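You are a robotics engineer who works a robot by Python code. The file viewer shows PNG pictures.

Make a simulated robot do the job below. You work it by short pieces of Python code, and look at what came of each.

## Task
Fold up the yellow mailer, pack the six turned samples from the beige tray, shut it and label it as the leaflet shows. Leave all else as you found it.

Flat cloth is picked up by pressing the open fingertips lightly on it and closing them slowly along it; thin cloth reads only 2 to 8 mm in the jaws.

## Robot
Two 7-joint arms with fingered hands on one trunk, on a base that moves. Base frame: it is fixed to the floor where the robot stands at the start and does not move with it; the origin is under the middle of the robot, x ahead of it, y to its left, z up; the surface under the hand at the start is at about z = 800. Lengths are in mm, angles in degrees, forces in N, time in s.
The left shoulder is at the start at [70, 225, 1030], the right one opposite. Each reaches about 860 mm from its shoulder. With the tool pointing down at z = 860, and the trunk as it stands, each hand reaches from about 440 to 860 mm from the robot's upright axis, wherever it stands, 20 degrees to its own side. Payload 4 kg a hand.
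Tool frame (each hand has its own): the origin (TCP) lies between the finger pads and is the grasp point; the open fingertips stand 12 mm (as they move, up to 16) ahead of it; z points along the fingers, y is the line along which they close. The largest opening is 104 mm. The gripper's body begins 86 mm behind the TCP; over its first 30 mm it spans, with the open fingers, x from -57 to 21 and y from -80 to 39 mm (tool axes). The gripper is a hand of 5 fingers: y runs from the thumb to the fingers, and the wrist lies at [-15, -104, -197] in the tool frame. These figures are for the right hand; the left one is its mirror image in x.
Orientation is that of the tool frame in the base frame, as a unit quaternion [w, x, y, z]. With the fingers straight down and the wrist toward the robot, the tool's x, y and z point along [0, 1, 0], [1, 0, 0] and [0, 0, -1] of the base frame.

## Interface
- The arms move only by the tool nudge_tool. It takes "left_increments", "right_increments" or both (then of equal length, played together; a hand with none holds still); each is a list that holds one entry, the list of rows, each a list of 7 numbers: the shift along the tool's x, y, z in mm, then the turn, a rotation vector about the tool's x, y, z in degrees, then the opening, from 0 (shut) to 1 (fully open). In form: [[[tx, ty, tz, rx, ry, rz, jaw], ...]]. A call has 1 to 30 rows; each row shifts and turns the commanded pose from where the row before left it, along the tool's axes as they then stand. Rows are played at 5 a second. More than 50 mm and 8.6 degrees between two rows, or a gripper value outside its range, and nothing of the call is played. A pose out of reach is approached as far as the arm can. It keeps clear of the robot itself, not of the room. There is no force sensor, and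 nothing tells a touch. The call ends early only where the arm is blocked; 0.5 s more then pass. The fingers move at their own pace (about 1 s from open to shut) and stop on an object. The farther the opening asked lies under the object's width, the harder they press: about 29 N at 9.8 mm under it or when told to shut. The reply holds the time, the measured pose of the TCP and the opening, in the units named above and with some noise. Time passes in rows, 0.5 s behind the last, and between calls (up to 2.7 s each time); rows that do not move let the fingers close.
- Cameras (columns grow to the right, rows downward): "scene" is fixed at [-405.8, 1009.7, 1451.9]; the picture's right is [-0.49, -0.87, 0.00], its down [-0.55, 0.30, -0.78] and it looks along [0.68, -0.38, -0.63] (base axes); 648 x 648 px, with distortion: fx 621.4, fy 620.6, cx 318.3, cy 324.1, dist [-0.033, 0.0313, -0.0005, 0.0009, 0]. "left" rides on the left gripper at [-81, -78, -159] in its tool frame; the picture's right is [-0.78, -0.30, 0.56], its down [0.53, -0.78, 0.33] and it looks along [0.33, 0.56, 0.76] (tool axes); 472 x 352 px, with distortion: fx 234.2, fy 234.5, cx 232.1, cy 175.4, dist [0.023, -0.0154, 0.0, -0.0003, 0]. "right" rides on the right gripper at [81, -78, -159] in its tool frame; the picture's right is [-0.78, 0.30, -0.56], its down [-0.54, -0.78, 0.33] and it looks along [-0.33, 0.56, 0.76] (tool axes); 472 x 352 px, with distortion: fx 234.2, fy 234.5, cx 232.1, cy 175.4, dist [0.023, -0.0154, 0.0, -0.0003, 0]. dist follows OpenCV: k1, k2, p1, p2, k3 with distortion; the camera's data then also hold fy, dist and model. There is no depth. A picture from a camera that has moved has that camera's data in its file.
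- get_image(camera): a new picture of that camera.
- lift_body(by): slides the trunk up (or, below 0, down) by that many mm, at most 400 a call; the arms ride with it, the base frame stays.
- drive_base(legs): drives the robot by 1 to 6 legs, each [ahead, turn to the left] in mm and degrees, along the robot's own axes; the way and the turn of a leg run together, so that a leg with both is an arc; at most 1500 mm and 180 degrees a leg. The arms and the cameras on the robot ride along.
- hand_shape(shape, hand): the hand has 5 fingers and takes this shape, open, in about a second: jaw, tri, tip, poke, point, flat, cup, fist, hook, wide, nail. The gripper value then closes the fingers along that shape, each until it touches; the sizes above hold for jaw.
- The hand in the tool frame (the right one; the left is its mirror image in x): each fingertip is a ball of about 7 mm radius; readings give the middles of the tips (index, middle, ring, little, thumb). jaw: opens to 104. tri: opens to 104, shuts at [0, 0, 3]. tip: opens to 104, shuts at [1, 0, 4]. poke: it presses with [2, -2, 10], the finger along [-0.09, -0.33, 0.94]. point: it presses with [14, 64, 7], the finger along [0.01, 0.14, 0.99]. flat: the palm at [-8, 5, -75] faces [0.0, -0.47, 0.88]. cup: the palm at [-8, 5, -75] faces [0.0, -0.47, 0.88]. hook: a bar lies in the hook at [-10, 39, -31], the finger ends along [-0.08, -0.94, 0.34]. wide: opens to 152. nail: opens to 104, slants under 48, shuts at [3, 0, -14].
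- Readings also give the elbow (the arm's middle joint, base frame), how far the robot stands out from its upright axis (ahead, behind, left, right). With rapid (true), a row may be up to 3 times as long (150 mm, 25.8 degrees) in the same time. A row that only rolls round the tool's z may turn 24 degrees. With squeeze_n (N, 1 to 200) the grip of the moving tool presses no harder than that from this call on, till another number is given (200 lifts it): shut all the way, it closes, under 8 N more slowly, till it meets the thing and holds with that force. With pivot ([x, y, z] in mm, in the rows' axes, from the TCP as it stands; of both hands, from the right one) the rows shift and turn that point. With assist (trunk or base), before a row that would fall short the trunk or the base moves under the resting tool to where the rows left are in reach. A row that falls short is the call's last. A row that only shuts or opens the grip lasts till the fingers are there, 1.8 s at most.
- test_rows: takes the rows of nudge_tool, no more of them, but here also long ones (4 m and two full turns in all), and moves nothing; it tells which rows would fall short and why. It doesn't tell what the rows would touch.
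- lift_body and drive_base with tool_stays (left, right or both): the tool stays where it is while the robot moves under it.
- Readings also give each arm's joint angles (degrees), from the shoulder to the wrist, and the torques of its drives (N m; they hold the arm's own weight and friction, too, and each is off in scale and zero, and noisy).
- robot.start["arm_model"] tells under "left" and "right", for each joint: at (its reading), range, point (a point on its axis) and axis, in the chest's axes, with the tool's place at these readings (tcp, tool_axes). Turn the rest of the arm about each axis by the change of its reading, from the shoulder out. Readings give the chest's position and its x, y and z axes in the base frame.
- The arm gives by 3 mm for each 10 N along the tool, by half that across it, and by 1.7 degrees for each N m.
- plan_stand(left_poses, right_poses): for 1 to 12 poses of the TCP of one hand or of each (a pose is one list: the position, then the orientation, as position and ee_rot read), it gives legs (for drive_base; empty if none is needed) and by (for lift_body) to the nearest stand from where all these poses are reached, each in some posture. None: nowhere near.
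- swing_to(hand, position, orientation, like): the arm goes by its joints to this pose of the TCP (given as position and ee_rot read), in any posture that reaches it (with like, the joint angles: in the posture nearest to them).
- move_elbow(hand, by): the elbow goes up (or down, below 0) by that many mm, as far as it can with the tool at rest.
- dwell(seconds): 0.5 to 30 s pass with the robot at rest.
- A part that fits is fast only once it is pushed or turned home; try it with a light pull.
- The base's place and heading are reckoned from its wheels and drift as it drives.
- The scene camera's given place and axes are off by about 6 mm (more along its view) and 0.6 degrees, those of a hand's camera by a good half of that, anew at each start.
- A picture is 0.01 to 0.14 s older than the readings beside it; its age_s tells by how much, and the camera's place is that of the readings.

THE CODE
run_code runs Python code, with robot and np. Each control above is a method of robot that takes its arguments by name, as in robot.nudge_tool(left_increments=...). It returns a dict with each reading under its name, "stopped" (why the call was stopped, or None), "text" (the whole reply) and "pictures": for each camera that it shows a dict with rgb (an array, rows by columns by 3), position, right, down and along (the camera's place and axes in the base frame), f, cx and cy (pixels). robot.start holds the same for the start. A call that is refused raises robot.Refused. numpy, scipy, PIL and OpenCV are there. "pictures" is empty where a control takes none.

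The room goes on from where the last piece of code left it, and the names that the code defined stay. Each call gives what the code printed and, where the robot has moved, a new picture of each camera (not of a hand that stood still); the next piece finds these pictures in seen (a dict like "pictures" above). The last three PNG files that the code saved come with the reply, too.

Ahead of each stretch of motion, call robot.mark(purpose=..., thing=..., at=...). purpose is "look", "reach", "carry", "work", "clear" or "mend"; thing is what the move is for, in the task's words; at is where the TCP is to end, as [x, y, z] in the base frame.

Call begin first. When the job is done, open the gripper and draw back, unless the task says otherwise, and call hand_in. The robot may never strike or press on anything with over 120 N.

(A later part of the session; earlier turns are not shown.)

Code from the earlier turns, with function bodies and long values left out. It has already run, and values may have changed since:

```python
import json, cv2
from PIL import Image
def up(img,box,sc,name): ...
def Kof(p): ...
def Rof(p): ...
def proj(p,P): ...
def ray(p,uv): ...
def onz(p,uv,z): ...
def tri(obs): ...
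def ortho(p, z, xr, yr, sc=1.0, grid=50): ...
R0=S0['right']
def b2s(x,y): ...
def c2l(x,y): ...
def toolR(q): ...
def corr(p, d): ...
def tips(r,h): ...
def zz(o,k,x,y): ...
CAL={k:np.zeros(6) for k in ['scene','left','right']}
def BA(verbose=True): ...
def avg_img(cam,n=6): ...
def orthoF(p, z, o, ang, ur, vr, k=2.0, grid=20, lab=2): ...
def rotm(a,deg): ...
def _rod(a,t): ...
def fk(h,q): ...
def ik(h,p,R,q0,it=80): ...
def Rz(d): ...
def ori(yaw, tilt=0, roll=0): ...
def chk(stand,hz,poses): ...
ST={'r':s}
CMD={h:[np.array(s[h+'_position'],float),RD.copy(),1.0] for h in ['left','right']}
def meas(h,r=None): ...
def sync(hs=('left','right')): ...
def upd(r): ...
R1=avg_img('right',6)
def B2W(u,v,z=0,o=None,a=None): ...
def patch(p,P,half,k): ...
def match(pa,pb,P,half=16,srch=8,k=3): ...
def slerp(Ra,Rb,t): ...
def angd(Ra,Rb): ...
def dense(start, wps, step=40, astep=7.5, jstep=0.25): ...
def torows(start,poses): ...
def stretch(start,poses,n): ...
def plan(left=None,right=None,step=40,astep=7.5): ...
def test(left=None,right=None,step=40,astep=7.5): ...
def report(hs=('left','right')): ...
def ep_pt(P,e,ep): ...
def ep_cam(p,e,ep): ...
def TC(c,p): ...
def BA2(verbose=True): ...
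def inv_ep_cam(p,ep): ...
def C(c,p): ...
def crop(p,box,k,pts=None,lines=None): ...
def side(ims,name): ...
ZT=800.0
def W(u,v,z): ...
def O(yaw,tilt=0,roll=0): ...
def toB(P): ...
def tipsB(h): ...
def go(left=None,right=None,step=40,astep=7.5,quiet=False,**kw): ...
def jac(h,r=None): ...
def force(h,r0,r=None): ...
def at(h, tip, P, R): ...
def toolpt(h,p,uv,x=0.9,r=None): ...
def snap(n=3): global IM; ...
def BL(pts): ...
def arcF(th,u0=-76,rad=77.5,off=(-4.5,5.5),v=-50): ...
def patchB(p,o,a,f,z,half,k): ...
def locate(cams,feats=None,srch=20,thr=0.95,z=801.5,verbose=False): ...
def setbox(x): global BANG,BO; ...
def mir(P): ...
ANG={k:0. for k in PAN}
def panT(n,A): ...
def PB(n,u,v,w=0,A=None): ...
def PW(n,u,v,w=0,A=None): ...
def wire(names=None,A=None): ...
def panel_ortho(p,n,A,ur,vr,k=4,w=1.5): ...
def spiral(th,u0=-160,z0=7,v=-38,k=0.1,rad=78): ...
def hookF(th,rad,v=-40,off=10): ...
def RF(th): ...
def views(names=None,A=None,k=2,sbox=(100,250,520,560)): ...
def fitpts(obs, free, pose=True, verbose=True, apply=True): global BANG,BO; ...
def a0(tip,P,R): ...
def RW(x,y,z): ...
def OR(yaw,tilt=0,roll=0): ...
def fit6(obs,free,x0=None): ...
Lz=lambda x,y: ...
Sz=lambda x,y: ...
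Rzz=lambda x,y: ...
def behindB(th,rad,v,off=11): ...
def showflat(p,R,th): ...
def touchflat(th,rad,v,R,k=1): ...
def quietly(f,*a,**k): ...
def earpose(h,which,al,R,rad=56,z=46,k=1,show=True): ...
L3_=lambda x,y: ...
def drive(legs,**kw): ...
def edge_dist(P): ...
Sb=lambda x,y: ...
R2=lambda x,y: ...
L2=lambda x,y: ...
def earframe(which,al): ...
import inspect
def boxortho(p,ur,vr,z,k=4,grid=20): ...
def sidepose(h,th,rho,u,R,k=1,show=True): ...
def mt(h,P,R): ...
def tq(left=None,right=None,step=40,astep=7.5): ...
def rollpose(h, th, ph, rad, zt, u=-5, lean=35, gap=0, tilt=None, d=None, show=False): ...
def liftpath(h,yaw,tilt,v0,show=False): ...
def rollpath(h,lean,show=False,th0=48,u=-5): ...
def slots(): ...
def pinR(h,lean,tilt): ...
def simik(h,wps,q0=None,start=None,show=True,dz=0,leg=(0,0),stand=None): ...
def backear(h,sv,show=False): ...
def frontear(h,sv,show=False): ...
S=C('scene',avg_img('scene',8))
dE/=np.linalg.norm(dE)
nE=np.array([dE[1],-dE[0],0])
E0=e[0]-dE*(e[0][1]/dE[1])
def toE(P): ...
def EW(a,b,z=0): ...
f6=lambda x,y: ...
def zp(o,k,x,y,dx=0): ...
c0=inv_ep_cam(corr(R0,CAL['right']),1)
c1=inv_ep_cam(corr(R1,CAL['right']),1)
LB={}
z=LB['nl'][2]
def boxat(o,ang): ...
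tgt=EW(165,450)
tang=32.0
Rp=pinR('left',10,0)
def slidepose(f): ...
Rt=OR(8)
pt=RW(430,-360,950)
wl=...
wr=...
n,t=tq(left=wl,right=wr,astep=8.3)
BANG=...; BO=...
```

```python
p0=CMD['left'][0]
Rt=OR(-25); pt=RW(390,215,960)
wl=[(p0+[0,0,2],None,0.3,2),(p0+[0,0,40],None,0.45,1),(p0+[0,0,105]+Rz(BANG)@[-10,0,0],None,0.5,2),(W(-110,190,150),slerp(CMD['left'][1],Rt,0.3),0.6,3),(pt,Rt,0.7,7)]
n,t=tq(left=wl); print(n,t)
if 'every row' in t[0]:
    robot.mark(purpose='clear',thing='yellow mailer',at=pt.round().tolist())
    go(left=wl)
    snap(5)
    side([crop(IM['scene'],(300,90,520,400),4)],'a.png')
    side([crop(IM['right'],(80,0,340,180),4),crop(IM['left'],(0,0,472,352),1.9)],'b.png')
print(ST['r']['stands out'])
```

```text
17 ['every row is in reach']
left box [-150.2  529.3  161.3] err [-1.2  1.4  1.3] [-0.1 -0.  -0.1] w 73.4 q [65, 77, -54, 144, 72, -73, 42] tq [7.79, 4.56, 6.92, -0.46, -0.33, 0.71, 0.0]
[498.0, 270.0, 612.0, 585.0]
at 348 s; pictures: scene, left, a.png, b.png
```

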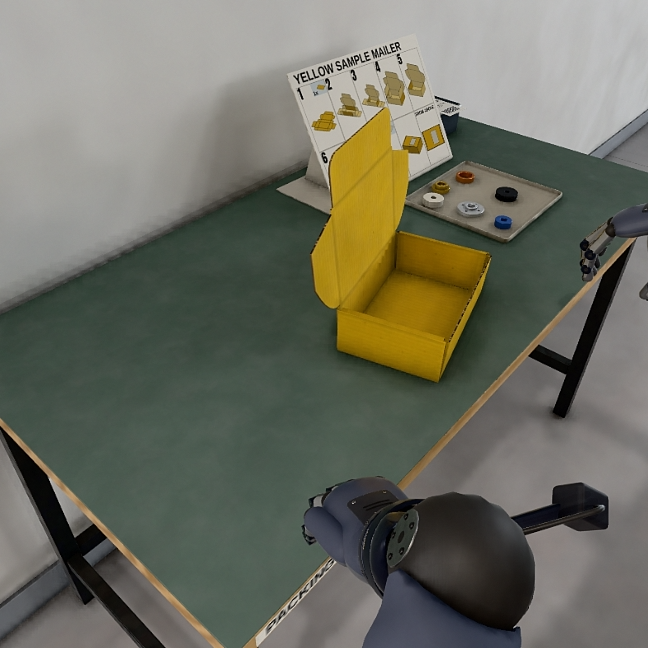

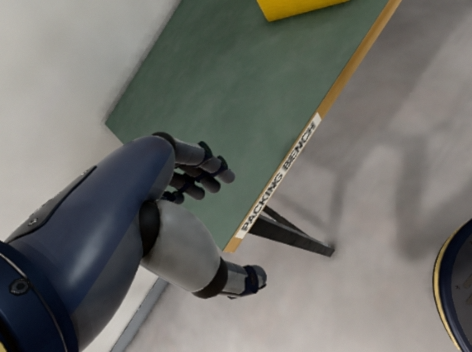

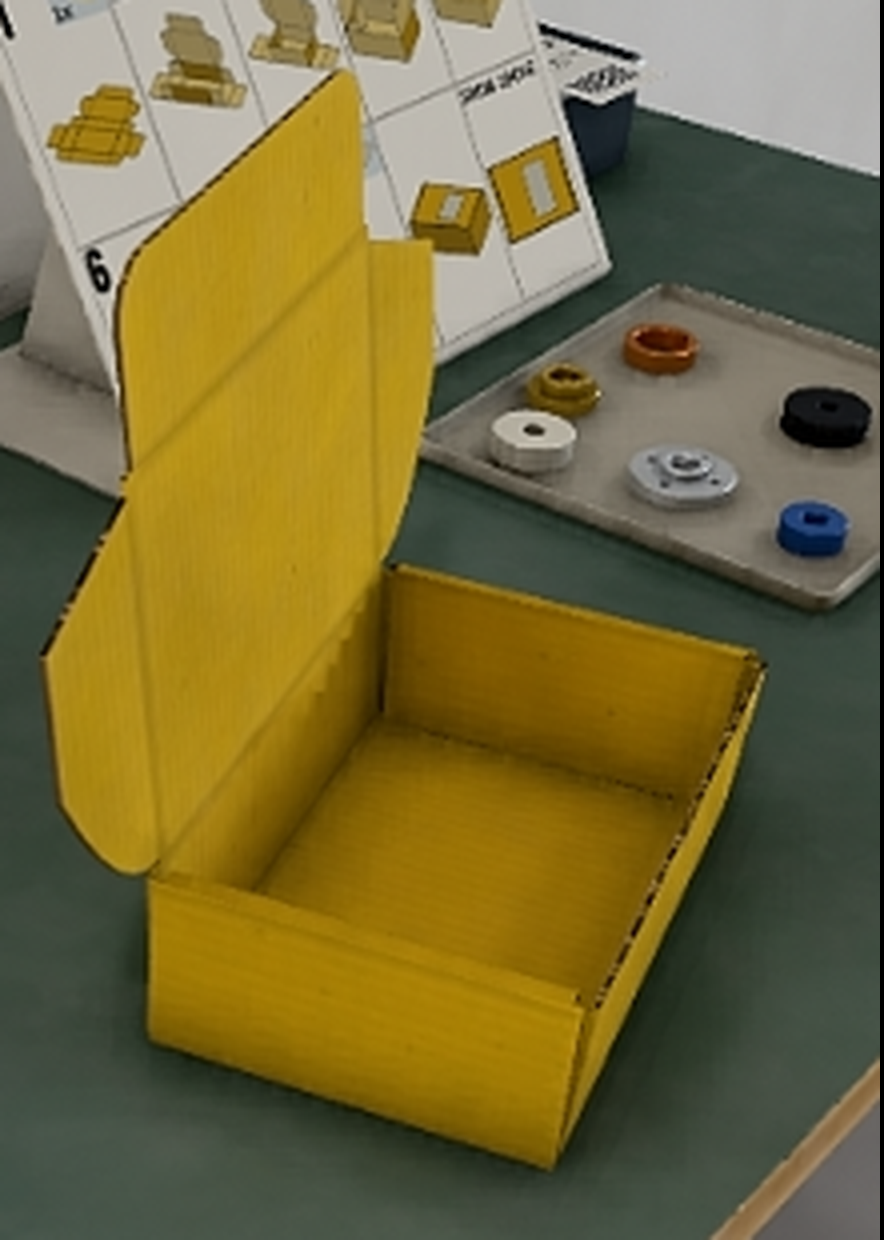

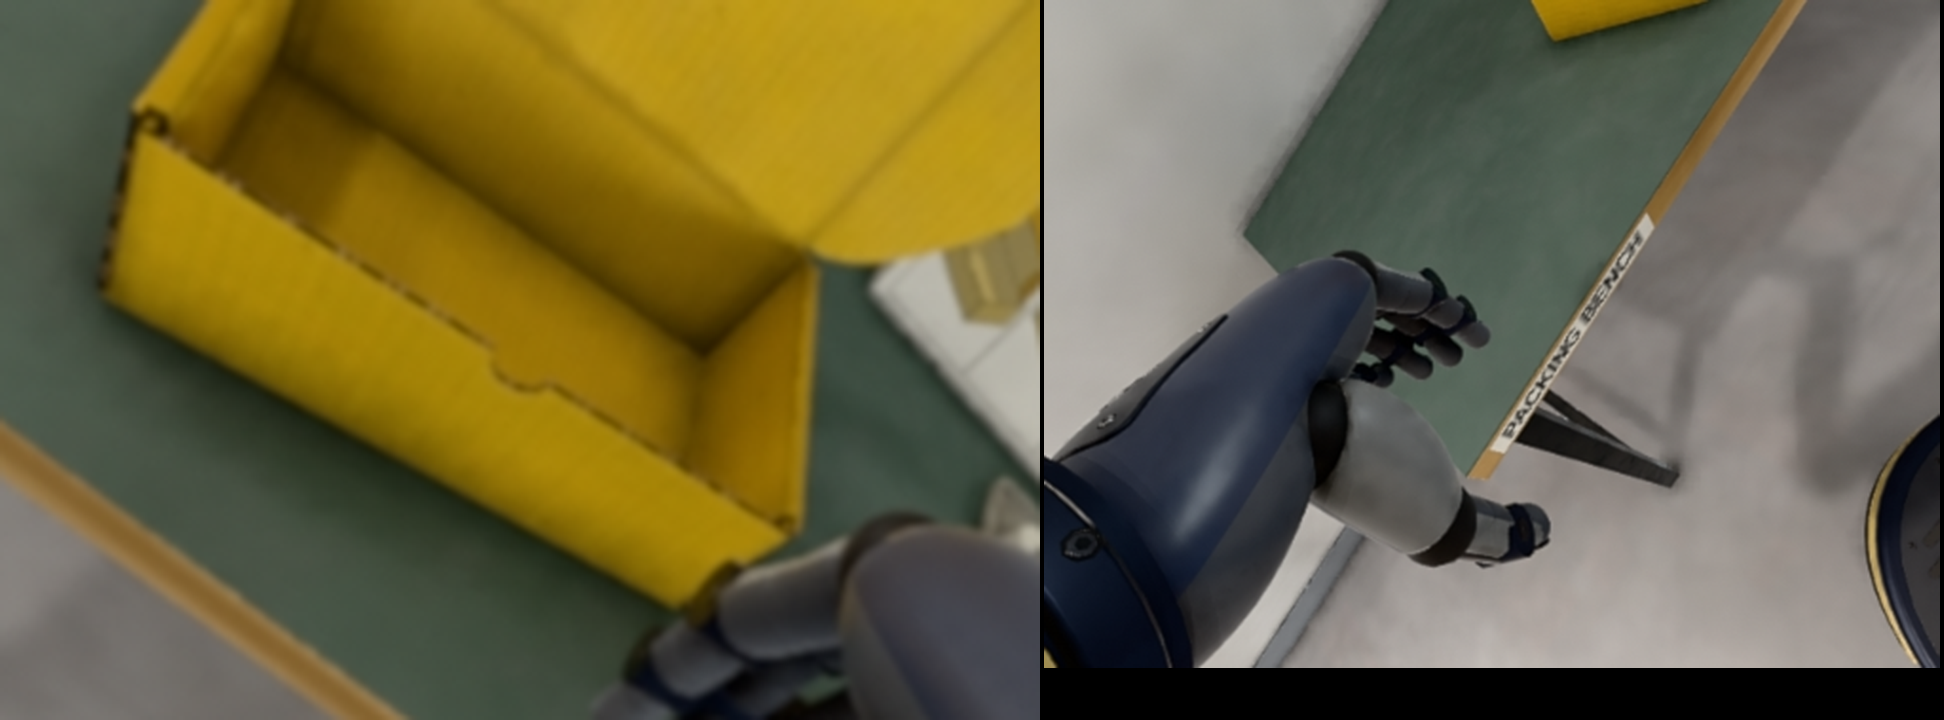

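```python
zs=lambda x,y: zp((300,90),4,x,y); zr=lambda x,y: zp((80,0),4,x,y)
obs=[('scene','base',82.5,129,-1.5,zs(149,1041)),('scene','base',-82.5,129,-1.5,zs(555,1169)),('scene','front',-159,-125,0,zs(765,665)),
 ('scene','duR',289,-186,0,zs(432,241)),('scene','duL',289,186,0,zs(44,657)),('scene','tuck',320,112,0,zs(130,470)),('scene','tuck',320,-112,0,zs(366,230)),('scene','lid',160,117,0,zs(158,872)),
 ('scene','base',79.5,-119,1.5,zs(383,716)),('scene','tuck',392,-95,0,zs(337,70)),
 ('right','base',-82.5,129,-1.5,zr(103,293)),('right','front',-159,125,0,zr(143,135)),('right','base',79.5,-119,1.5,zr(706,352))]
fitpts(obs,['front','back','lid','tuck','duL','duR'])
print(BO,BANG,toE(W(0,0,0)))
side([crop(IM['scene'],(300,90,520,400),3,lines=wire()),crop(IM['right'],(80,0,340,180),3.5,lines=wire())],'a.png')
print('stand',toE(W(-500,0,0)),ST['r']['robot x, y, heading'],ST['r']['left_elbow'],ST['r']['right_elbow'])
```

```text
shift [12.6 -0.2] turn 3.03 {'front': 85.6, 'back': 86.2, 'lid': -2.9, 'tuck': -2.1, 'duL': -0.2, 'duR': 2.6} res [-0.2, -0.2, -1.4, 0.8, -0.1, -0.3, 0.1, -0.9, 0.1, -0.6, 0.5, 0.2, -0.6, 0.1, 0.3, -2.9, -1.8, 0.6, 0.0, -1.1, -1.9, 1.7, -0.1, 0.1, -0.6, 3.5]
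[211.4434901  485.80336571] 35.029806989212695 [177.36513671 452.42581803   0.        ]
stand [-305.52727672  322.75347308    0.        ] [-511.2, 527.4, 17.1] [-524.2, 1094.9, 1093.7] [-256.3, 79.6, 955.9]
at 348 s; pictures: a.png
```

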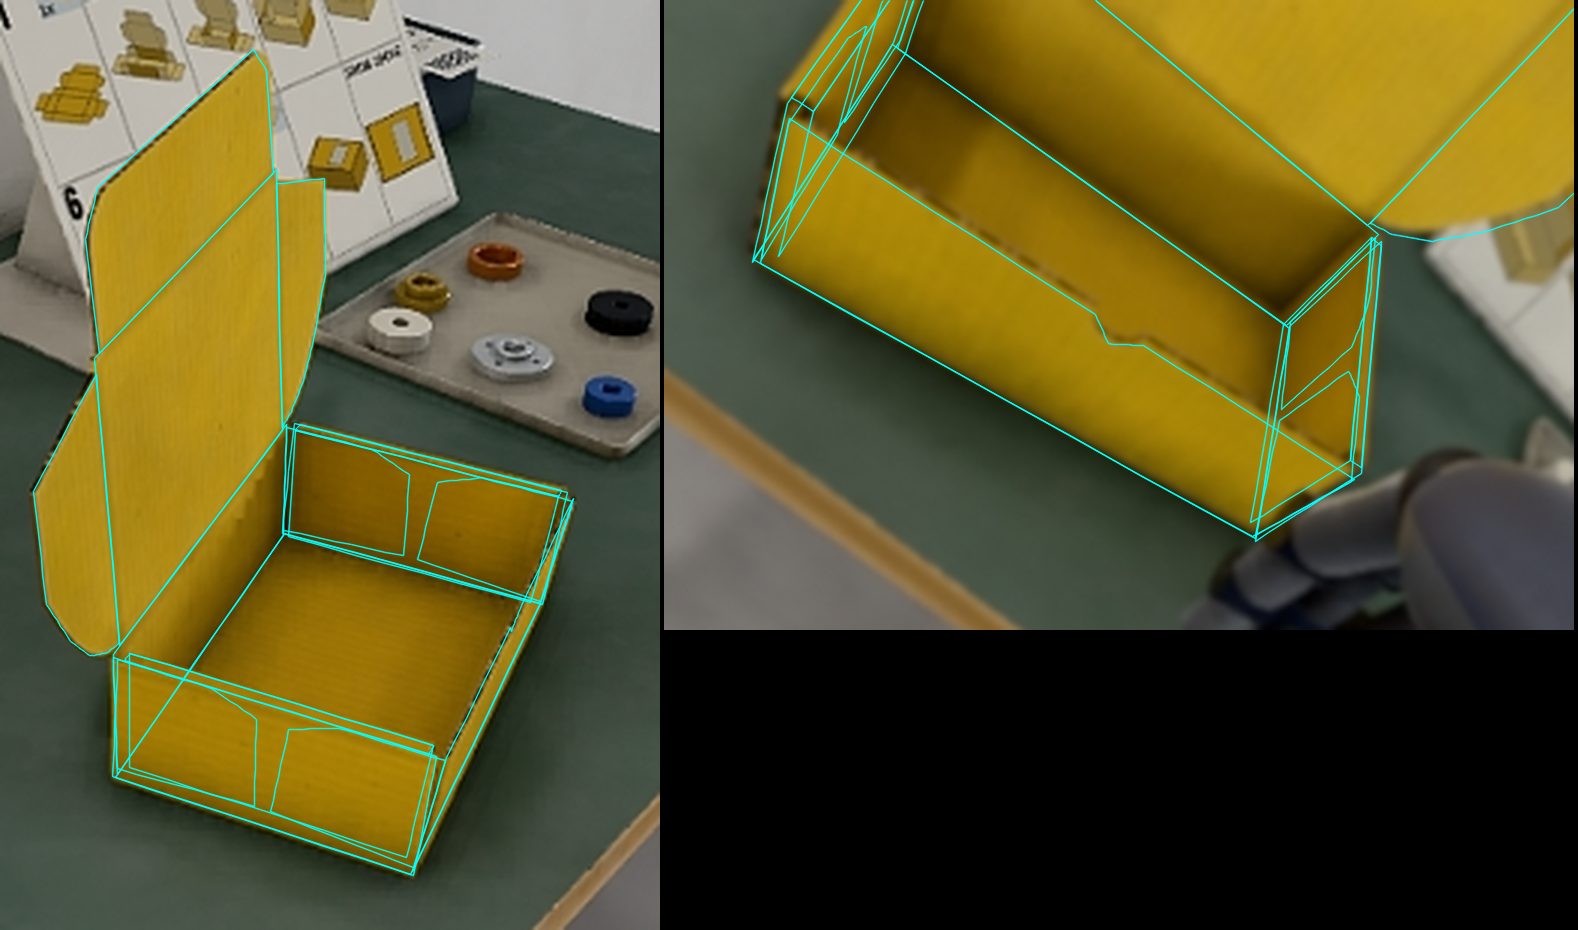

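```python
def legs_to(P,hd,th1):
    x,y,h0=ST['r']['robot x, y, heading']; d=np.asarray(P[:2])-[x,y]; a=np.radians(th1); b=np.radians(hd); s=np.sign(hd-th1)
    M=np.array([[np.cos(a),s*(np.sin(b)-np.sin(a))],[np.sin(a),-s*(np.cos(b)-np.cos(a))]]); L,r=np.linalg.solve(M,d)
    return [[0,round(th1-h0,1)],[round(L,1),0],[round(r*abs(b-a),1),round(hd-th1,1)]]
legs=legs_to(W(-497,0,0),BANG,-58); print(legs)
robot.mark(purpose='reach',thing='turned samples in the beige tray',at=(W(-497,0,150)+Rz(BANG)@[430,-360,0]).round().tolist())
r=drive(legs)
print(toB(r['chest position']))
snap(5)
side([crop(IM['scene'],(280,60,648,420),2.5,lines=wire())],'a.png')
side([crop(IM['left'],(0,0,472,352),1.9,lines=wire()),crop(IM['right'],(0,0,472,352),1.9,lines=wire())],'b.png')
```

```text
[[0, -75.1], [np.float64(354.9), 0], [np.float64(145.7), np.float64(93.0)]]
[-202.4, 188.6, 34.9] [-199.9, 190.6, 1123.8]
left box [-116.2  209.6  161.2] err [0. 0. 0.] [0. 0. 0.] w 73.4 q [65, 77, -54, 144, 72, -73, 42] tq [6.92, 3.79, 6.58, -0.81, -0.49, 0.91, 0.0]
right box [ -79.  -366.6  150.6] err [0. 0. 0.] [0. 0. 0.] w 64.5 q [7, 57, 18, 130, 63, -95, 19] tq [5.82, 10.76, 7.38, 2.02, -0.05, 0.62, -0.19]
[-506.27754551   -5.61612729  323.8       ]
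at 357 s; pictures: scene, right, left, a.png, b.png
```

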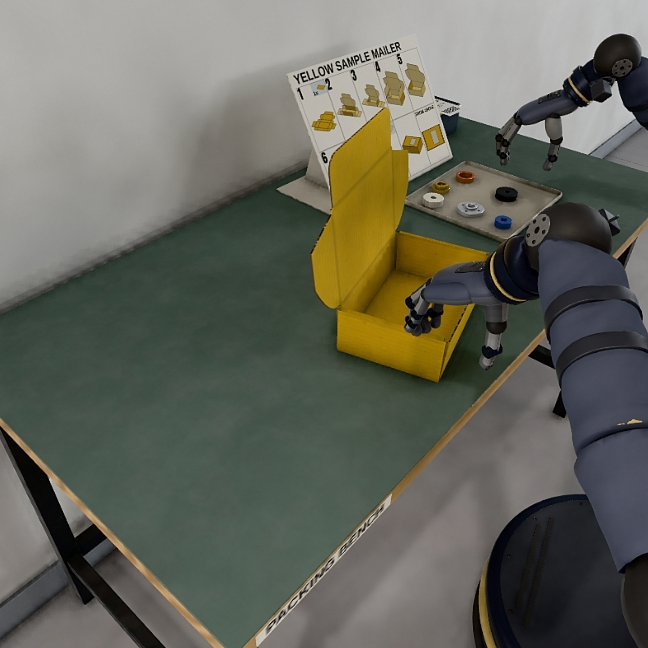

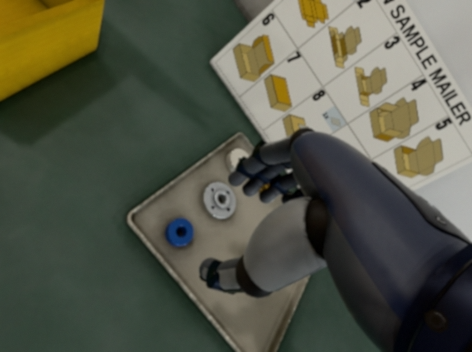

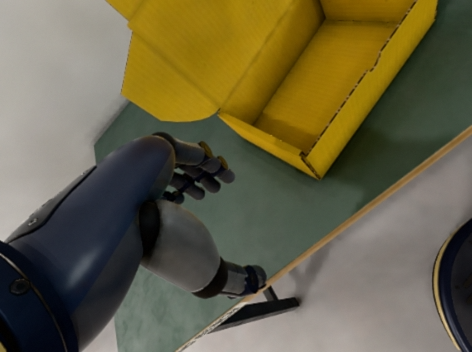

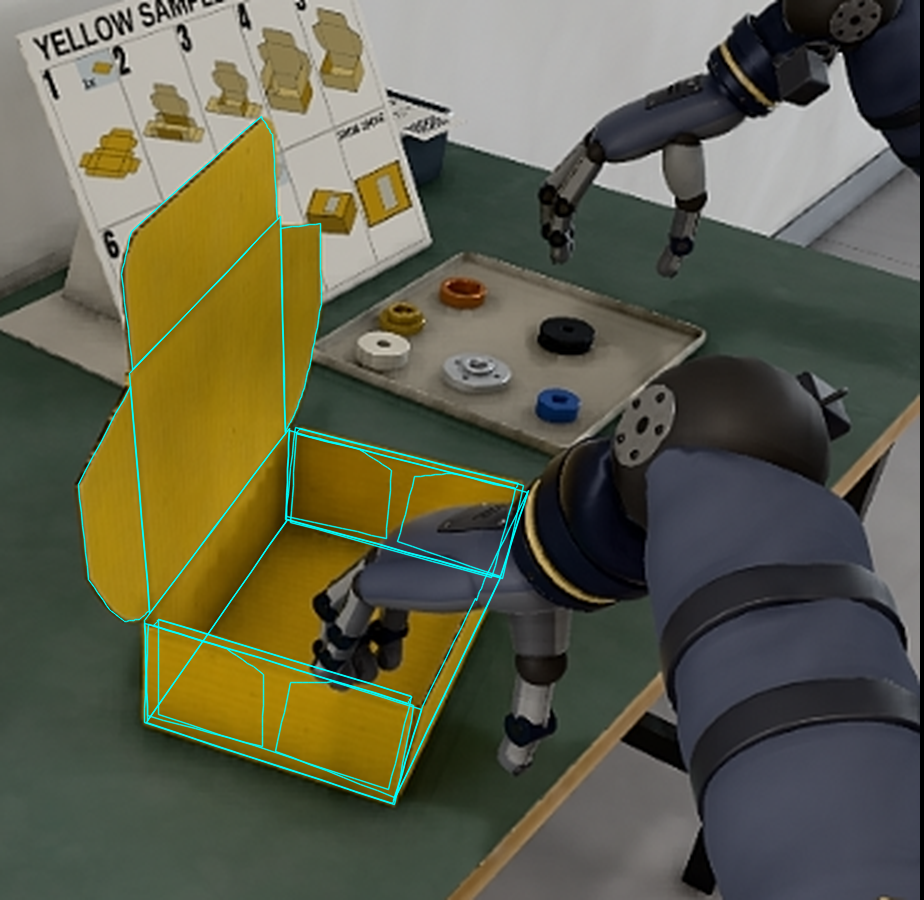

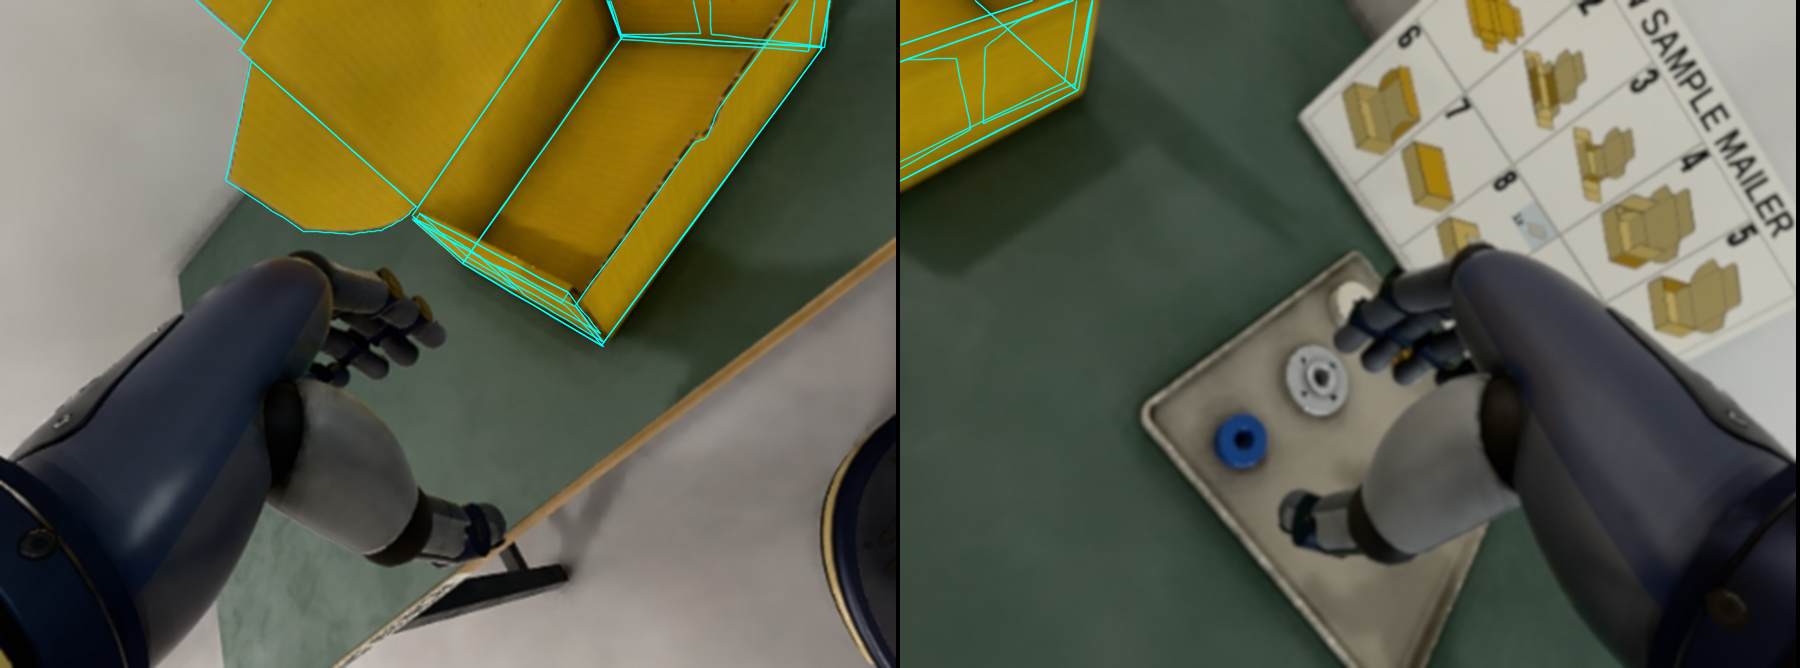

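```python
Image.fromarray(crop(R0,(20,60,240,280),5)).save('a.png')
side([crop(IM['right'],(120,125,280,285),6)],'b.png')
side([crop(IM['scene'],(410,160,530,240),12)],'c.png')
```

```text
at 357 s; pictures: a.png, b.png, c.png
```

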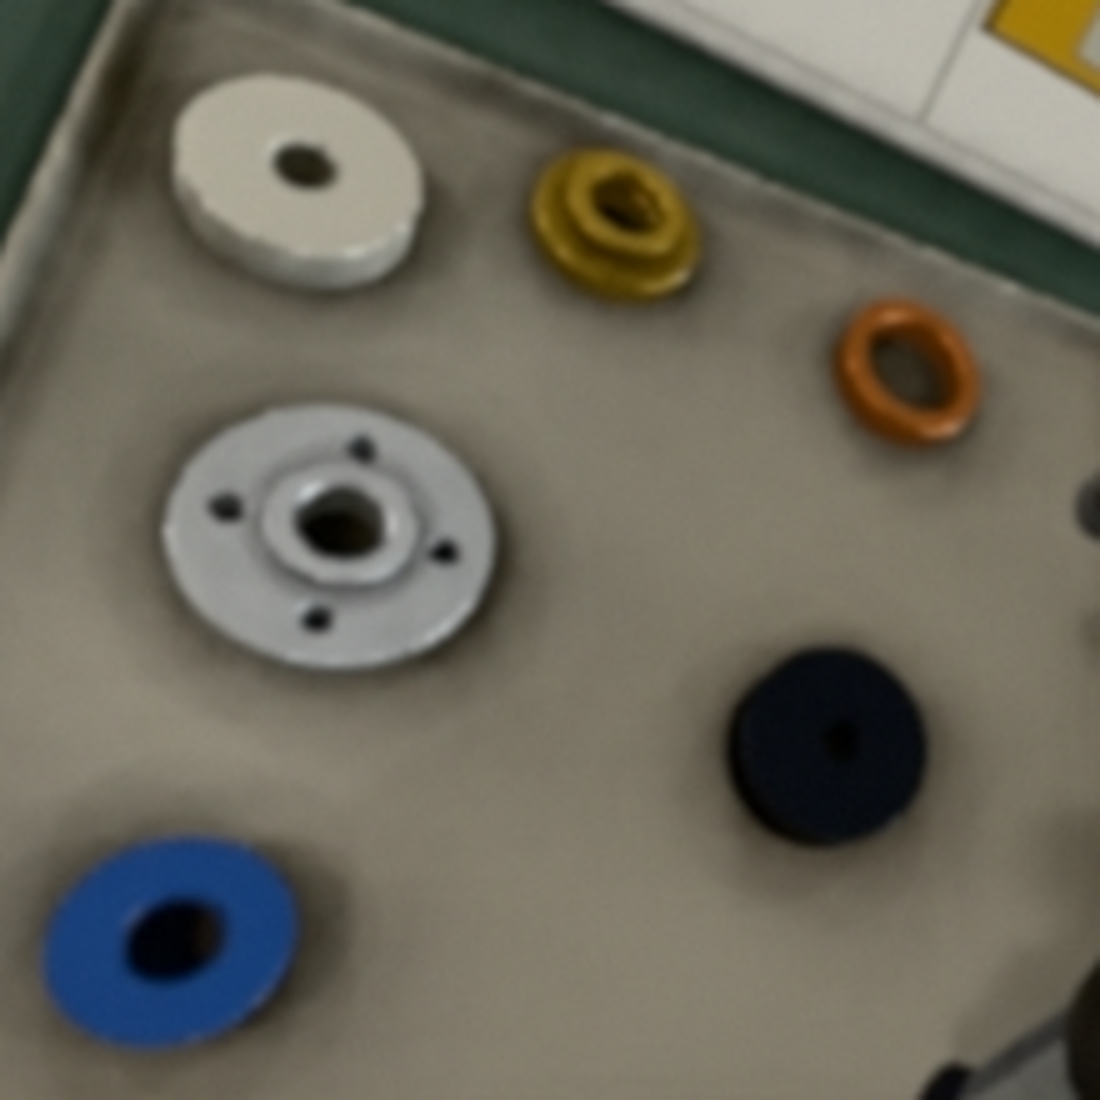

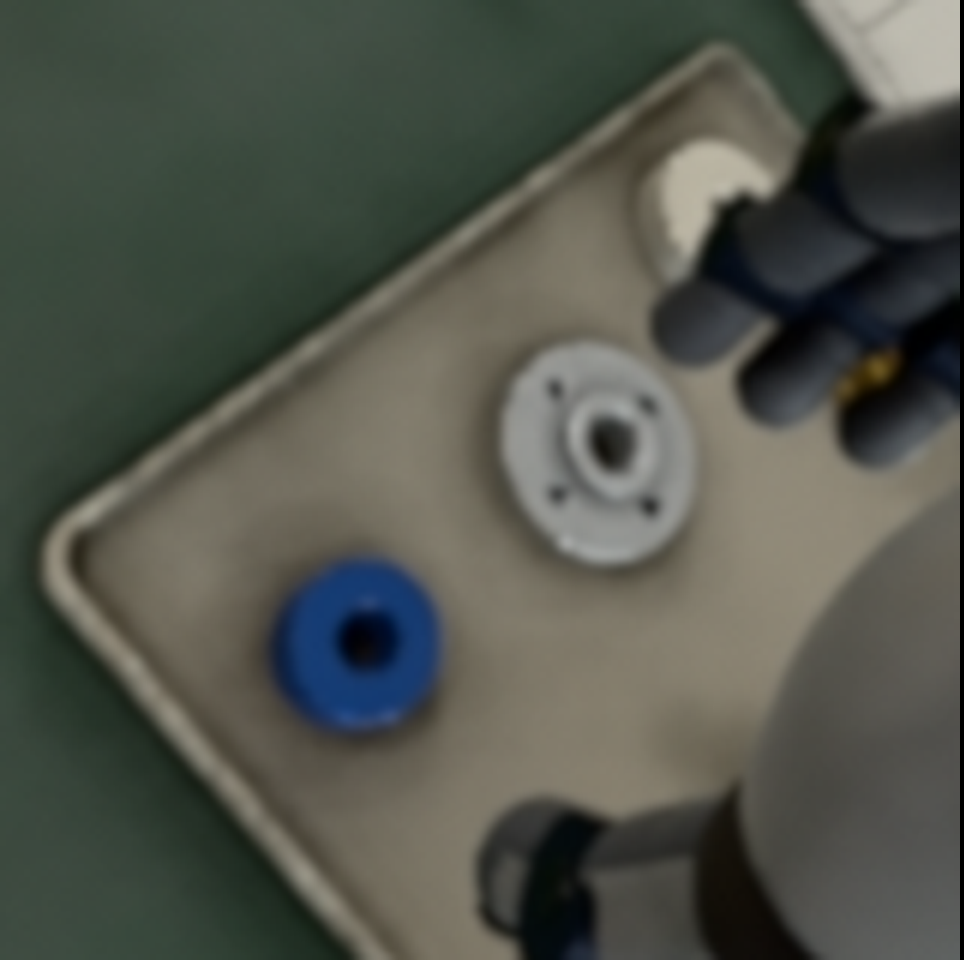

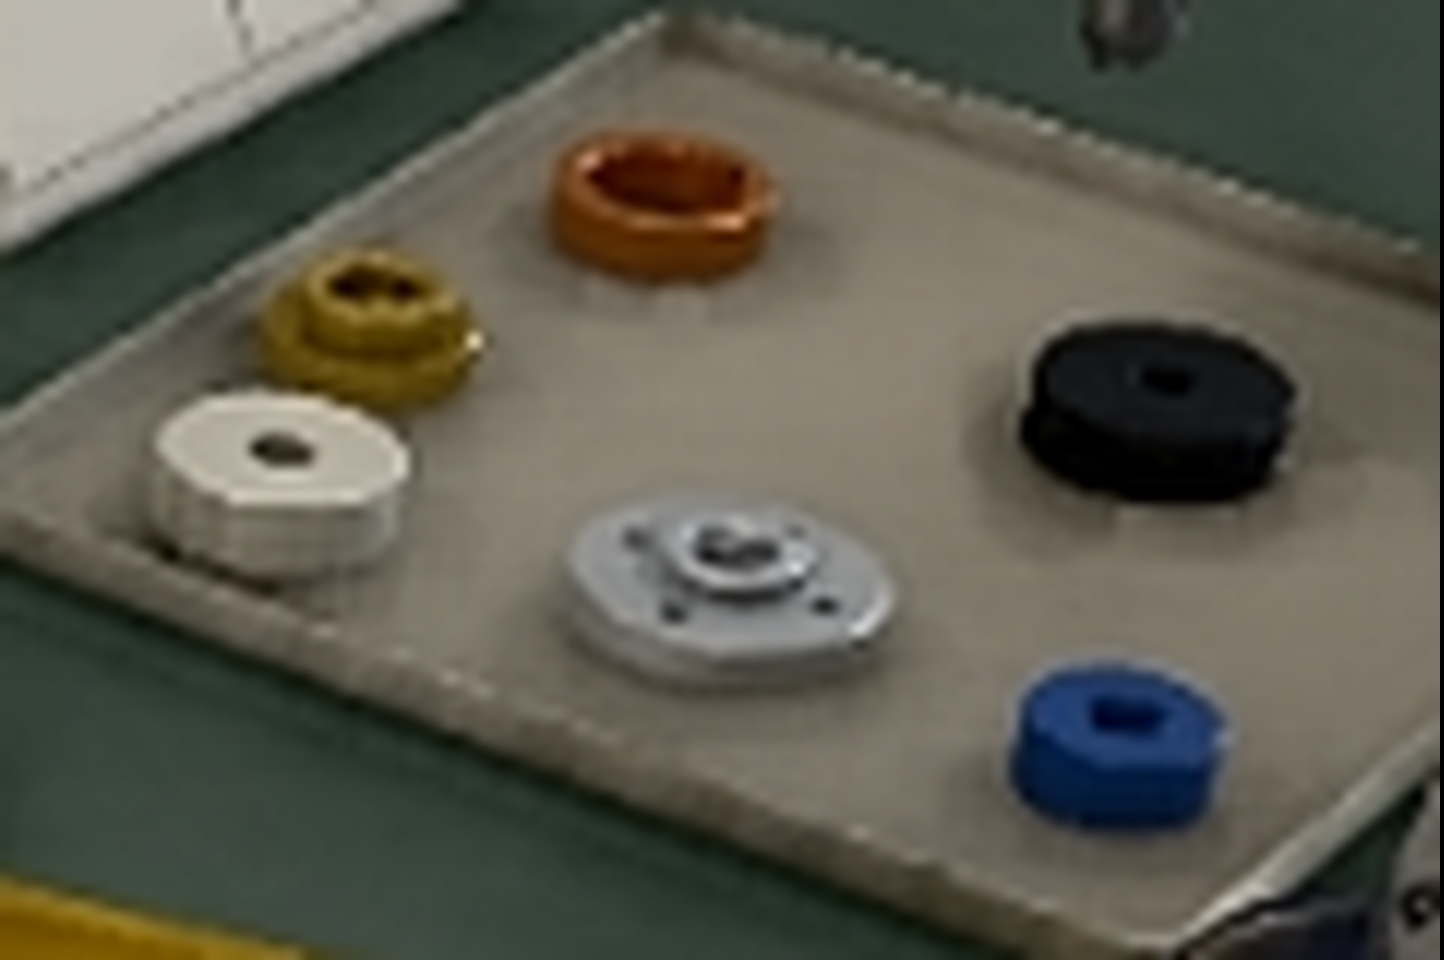

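```python
SS=IM['scene']; z5=lambda x,y: zp((20,60),5,x,y); z12=lambda x,y: zp((410,160),12,x,y); z6=lambda x,y: zp((120,125),6,x,y)
dat={'white':((303,165),(283,450),(152,408),(283,500),(283,573)),'brass':((626,199),(378,286),(256,482),(372,368),(372,410)),'orange':((912,369),(666,181),(549,777),(665,228),(662,283)),
     'silver':((341,521),(738,549),(563,897),(730,650),(728,688)),'black':((840,738),(1166,378),(1026,1298),(1160,437),(1155,504)),'blue':((175,940),(1126,716),(1012,1224),(1120,768),(1114,831))}
PT={}
for n,(a,b,wd,t0,t1) in dat.items():
    X,res=tri([(c0,z5(*a)),(SS,z12(*b))]); depth=(X-SS['position'])@SS['along']
    D=(wd[1]-wd[0])/12/621*depth*np.cos(np.radians(13))
    hpx=np.linalg.norm(proj(SS,X)[0]-proj(SS,X-[0,0,10])[0])/10
    PT[n]=[X,D]; print(n,X.round(1),toE(X).round(1),'D',round(D,1),'side h',round(np.linalg.norm(np.subtract(t1,t0))/12/hpx,1),res)
for n,q in (('blue',(368,640)),('silver',(611,443))):
    Y=onz(IM['right'],[z6(*q)],PT[n][0][2])[0]; print(n,'now - old',(Y-PT[n][0]).round(1), tri([(IM['right'],z6(*q)),(SS,z12(*dat[n][1]))]))
# tray rim
for a,b in (((50,565),(1160,965)),):
    pass
print(toE(onz(IM['right'],[z6(48,565),z6(718,42)],812)).round(1))
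```

```text
white [512.6 216.9 818.8] [368.4  96.7  18.8] D 44.8 side h 14.5 [array([ 0. , -0.4]), array([0.1, 0.1])]
brass [553.9 164.1 820.9] [389.1  33.   20.9] D 40.9 side h 8.5 [array([-0. ,  0.1]), array([-0., -0.])]
orange [568.4  81.5 816.4] [374.5 -49.6  16.4] D 42.6 side h 11.4 [array([ 0.1, -0.7]), array([0.3, 0.3])]
silver [447.  167.4 818.7] [289.8  72.6  18.7] D 57.4 side h 7.4 [array([-0. ,  0.4]), array([-0.2, -0.1])]
black [459.1  56.2 819.7] [263.1 -36.   19.7] D 48.5 side h 13.4 [array([0. , 0.2]), array([-0.1, -0. ])]
blue [369.7 146.4 818.7] [210.   79.3  18.7] D 35.2 side h 12.1 [array([0., 0.]), array([-0., -0.])]
blue now - old [ 4.  -1.9  0. ] (array([373.40283805, 143.89572617, 816.89485432]), [array([-0.7,  0.7]), array([-0.5, -0.3])])
silver now - old [ 3.6 -0.7  0. ] (array([449.27805888, 166.11536092, 818.24375689]), [array([-0.7,  0.6]), array([-0.4, -0.5])])
[[175.8 128.6  12. ]
 [418.9 136.3  12. ]]
at 357 s; pictures: none, as the robot has not moved
```

```python
for a,b,c in zip([(226,508),(362,449),(443,552),(317,620)],[(638,538),(795,530),(825,606),(675,612)],[(555,388),(648,404),(651,507),(557,494)]):
    pass
hs=[(638,538),(795,530),(825,606),(675,612)]; hr=[(226,508),(362,449),(443,552),(317,620)]
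for b in hs:
    best=min(((np.abs(tri([(c0,z5(*a)),(SS,z12(*b))])[1]).sum()+abs(tri([(c0,z5(*a)),(SS,z12(*b))])[0][2]-813)*0.1,a) for a in hr)); X,res=tri([(c0,z5(*best[1])),(SS,z12(*b))]); print(b,best[1],X.round(1),res)
robot.mark(purpose='reach',thing='blue turned sample',at=[373,145,817])
r=upd(robot.hand_shape(shape='tri',hand='right')); CMD['right'][2]=1.0
print(r['right_fingertips'],r['right_gripper_width'])
snap(2)
side([crop(IM['scene'],(470,20,648,200),4),crop(IM['right'],(0,0,472,352),2)],'a.png')
```

```text
(638, 538) (362, 449) [464.9 173.8 813.7] [array([-0. ,  0.1]), array([-0., -0.])]
(795, 530) (443, 552) [452.6 149.3 815.4] [array([-0. ,  0.7]), array([-0.3, -0.2])]
(825, 606) (317, 620) [429.6 160.5 813.8] [array([-0. , -0.2]), array([0.1, 0. ])]
(675, 612) (226, 508) [440.7 185.2 813.5] [array([ 0. , -0.1]), array([0.1, 0. ])]
[[9.7, 58.0, 3.2], [-9.0, 59.0, 4.6], [-25.5, -7.5, -52.5], [-37.4, -9.1, -56.0], [-0.4, -59.2, 1.9]] 103.9
at 358 s; pictures: scene, right, a.png
```

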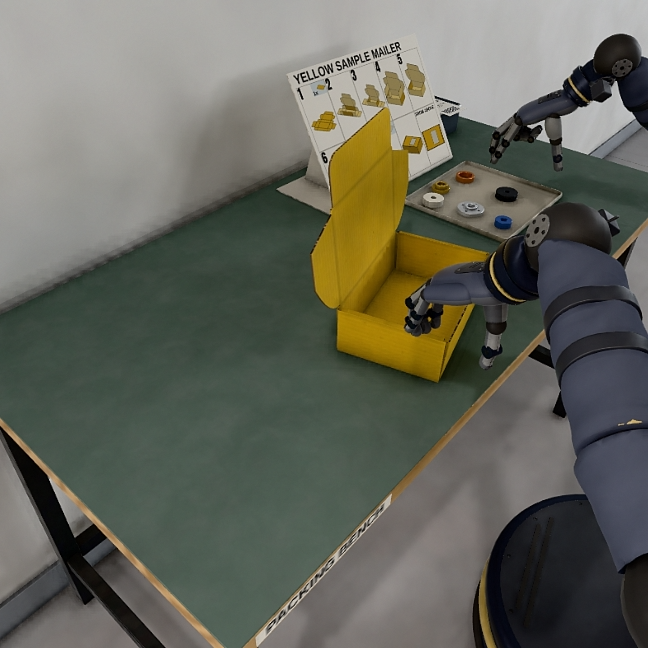

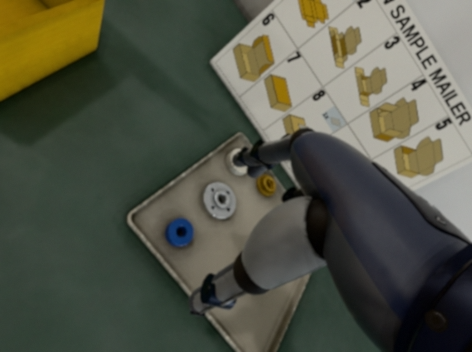

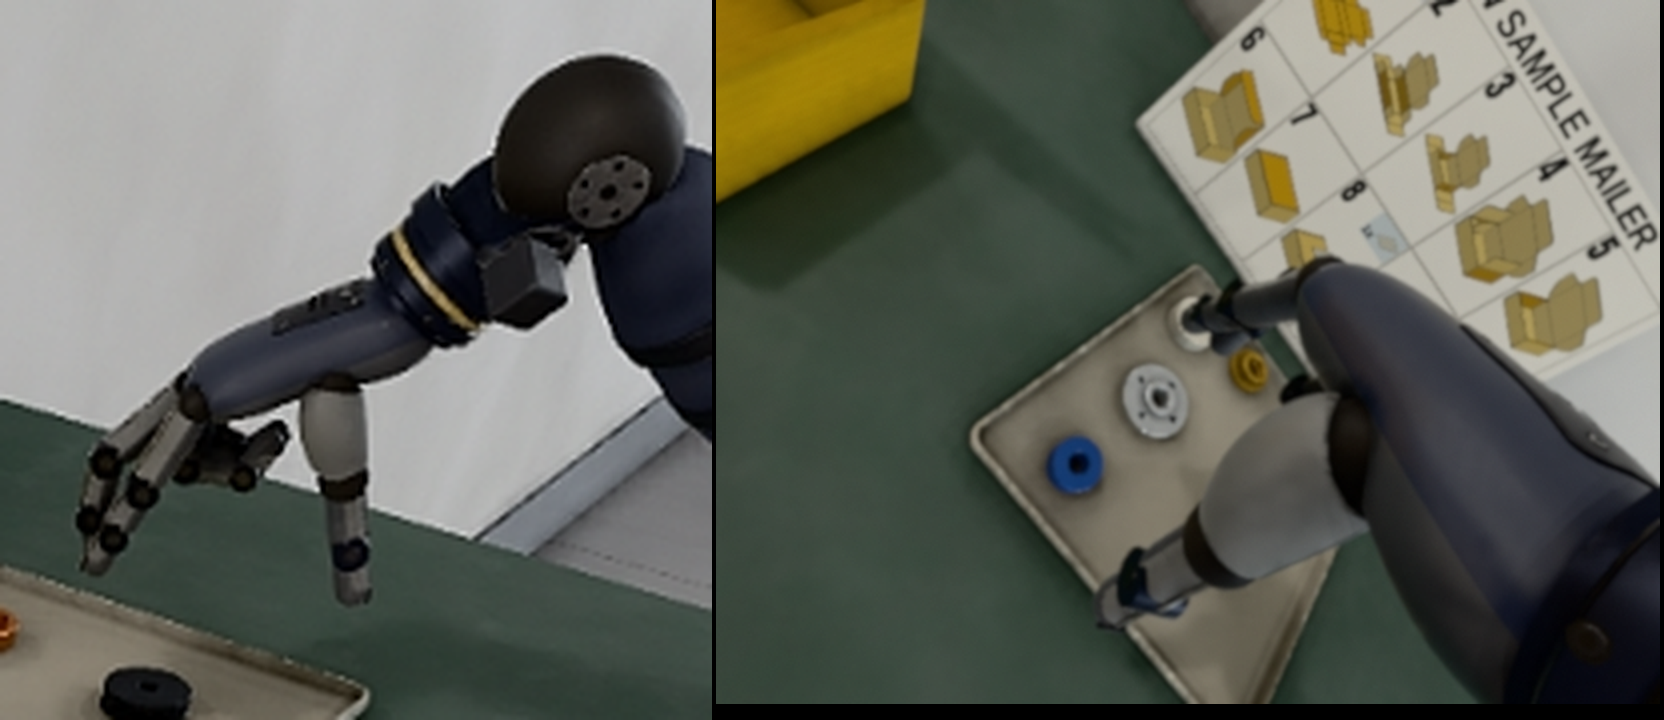

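```python
for n in PT: PT[n][0]=PT[n][0]+[3.5,-1.3,0]
order=['blue','silver','black','white','orange','brass']
def handtri(w):
    a=w/2+7; k=w*0.12+44
    return np.array([[9.7,a,3.2,8.5],[-9,a,4.6,8.5],[0,-a-1,2,9.5],[10,(a+k)/2+4,-12,9],[-9,(a+k)/2+6,-12,9],[10,k,-35,9.5],[-9,k+3,-37,9.5],[0,-a-12,-18,10],[0,-a-6,-45,12],[0,-45,-75,20],
                     [-30,35,-38,9],[-45,22,-45,9],[-47,0,-72,12],[12,15,-64,12],[-46,-30,-110,14],[-15,-104,-197,45]])
def margins(x):
    m=[]; P=x[:12].reshape(6,2); Y=x[12:]
    for i,n in enumerate(order):
        r=PT[n][1]/2; H=handtri(2*r+7); Q=H[:,:3]@ori(Y[i]).T+[P[i,0],P[i,1],15.5]; rr=H[:,3]
        low=Q[:,2]-rr<84
        m+=list((79.5+0.09*Q[:,2]-Q[:,0]-rr))
        m+=list(np.where(low,Q[:,0]+79.5+0.06*Q[:,2]-rr,30))+list(np.where(low,118-abs(Q[:,1])-rr,30))
        m+=[106-abs(P[i,1])-r+3,P[i,0]+60-r+3,76-P[i,0]-r]
        for j in range(i):
            rj=PT[order[j]][1]/2; m.append(np.linalg.norm(P[i]-P[j])-r-rj-2)
            m+=list(np.linalg.norm(Q[:3,:2]-P[j],axis=1)-rj-rr[:3])
    return np.array(m)
from scipy.optimize import minimize
rng=np.random.default_rng(0); best=[]
for t in range(60):
    x0=np.r_[np.c_[rng.uniform(-35,30,6),rng.uniform(-70,75,6)].ravel(),rng.uniform(20,80,6),0]
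    o=minimize(lambda x:-x[-1]+1e-4*np.sum((x[12:18]-55)**2),x0,constraints={'type':'ineq','fun':lambda x:margins(x[:-1])-x[-1]},bounds=[(-70,70),(-110,110)]*6+[(10,85)]*6+[(-30,8)],method='SLSQP',options={'maxiter':120})
    best.append((margins(o.x[:-1]).min(),o.x))
best.sort(key=lambda b:-b[0])
for m,x in best[:4]: print(round(m,1),[(n,*x[2*i:2*i+2].round().astype(int).tolist(),int(x[12+i])) for i,n in enumerate(order)])
```

```text
6.4 [('blue', 23, -6, 42), ('silver', -28, -26, 70), ('black', 22, -62, 40), ('white', 23, 42, 42), ('orange', -35, 39, 58), ('brass', -9, 82, 11)]
5.6 [('blue', -15, 83, 11), ('silver', 23, -61, 43), ('black', -33, 16, 54), ('white', -35, -55, 57), ('orange', 23, -4, 41), ('brass', 20, 55, 59)]
5.4 [('blue', -34, 32, 55), ('silver', -29, -41, 53), ('black', -16, 79, 16), ('white', 19, -8, 82), ('orange', 23, 43, 39), ('brass', 23, -64, 39)]
5.2 [('blue', 24, 33, 42), ('silver', 24, -62, 43), ('black', 7, 80, 16), ('white', -34, -56, 55), ('orange', -36, 24, 58), ('brass', -5, -13, 10)]
at 358 s; pictures: none, as the robot has not moved
```

```python
SPOT={n:(*best[0][1][2*i:2*i+2],best[0][1][12+i]) for i,n in enumerate(order)}
YAW={'blue':55,'silver':62,'black':42,'white':12,'orange':50,'brass':78}
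def OE(y,t=0,r=0): return ori(y+20.0,t,r)
def eortho(p,ar,br,z,k=4):
    A_,B_=np.meshgrid(np.arange(ar[1],ar[0],-1/k),np.arange(br[1],br[0],-1/k),indexing='ij')
    P=E0+A_.reshape(-1,1)*nE+B_.reshape(-1,1)*dE+[0,0,z]; uv=proj(p,P).astype(np.float32)
    return cv2.remap(p['rgb'],uv[:,0].reshape(A_.shape),uv[:,1].reshape(A_.shape),cv2.INTER_CUBIC)
c0s=dict(c0); c0s['position']=c0['position']+[3.5,-1.3,0]
a=eortho(c0s,(160,440),(-150,150),13,k=3.5)
for n in order:
    H=handtri(PT[n][1]+9)[:3]; Q=toE(PT[n][0]+H[:,:3]@OE(YAW[n]).T)
    for q in Q: cv2.circle(a,(int((150-q[1])*3.5),int((440-q[0])*3.5)),int(8*3.5),(255,0,0),1)
    q=toE(PT[n][0]); cv2.circle(a,(int((150-q[1])*3.5),int((440-q[0])*3.5)),int(PT[n][1]/2*3.5),(0,255,255),1)
Image.fromarray(a).save('a.png')
for n in order:
    p=PT[n][0].copy(); p[2]=817; u,v,y=SPOT[n]
    print(n); simik('right',[(p,OE(YAW[n]),None),(W(u,v,16),O(y),None)])
```

```text
blue
tcp [-63.0, -372.0, 17.0] e 0.0 q [-7, 66, 4, 112, 81, -62, -24] elb [-432.0, -533.0, 189.0] wr [-133.0, -451.0, 214.0] sw 390
tcp [23.0, -6.0, 16.0] e 0.0 q [52, 25, -62, 102, 44, -71, 22] elb [-189.0, -353.0, 142.0] wr [-44.0, -88.0, 213.0] sw 432
silver
tcp [12.0, -399.0, 17.0] e 0.0 q [23, 61, -18, 91, 87, -69, -41] elb [-355.0, -518.0, 181.0] wr [-48.0, -486.0, 214.0] sw 477
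tcp [-28.0, -26.0, 16.0] e 0.0 q [51, 32, -61, 106, 66, -67, -9] elb [-204.0, -391.0, 151.0] wr [-48.0, -130.0, 213.0] sw 416
black
tcp [-42.0, -497.0, 17.0] e 0.0 q [-8, 65, 14, 95, 84, -64, -32] elb [-436.0, -532.0, 187.0] wr [-128.0, -558.0, 214.0] sw 463
tcp [22.0, -62.0, 16.0] e 0.0 q [47, 32, -56, 107, 46, -71, 19] elb [-216.0, -392.0, 137.0] wr [-48.0, -142.0, 213.0] sw 414
white
tcp [94.0, -396.0, 17.0] e 0.0 q [36, 55, -32, 92, 47, -65, 25] elb [-306.0, -494.0, 172.0] wr [-11.0, -406.0, 214.0] sw 473
tcp [23.0, 42.0, 16.0] e 0.0 q [59, 20, -72, 98, 44, -68, 30] elb [-160.0, -324.0, 168.0] wr [-44.0, -40.0, 213.0] sw 451
orange
tcp [62.0, -539.0, 17.0] e 0.0 q [39, 58, -20, 58, 86, -73, -55] elb [-306.0, -506.0, 194.0] wr [-15.0, -611.0, 214.0] sw 579
tcp [-35.0, 39.0, 16.0] e 0.0 q [54, 23, -68, 107, 50, -68, 16] elb [-180.0, -344.0, 148.0] wr [-77.0, -58.0, 213.0] sw 414
brass
tcp [98.0, -463.0, 17.0] e 0.0 q [58, 47, -35, 43, 90, -85, -79] elb [-231.0, -464.0, 212.0] wr [64.0, -563.0, 214.0] sw 610
tcp [-9.0, 82.0, 16.0] e 0.0 q [62, 8, -80, 100, 28, -89, 73] elb [-143.0, -260.0, 173.0] wr [-109.0, 46.0, 213.0] sw 443
at 358 s; pictures: a.png
```

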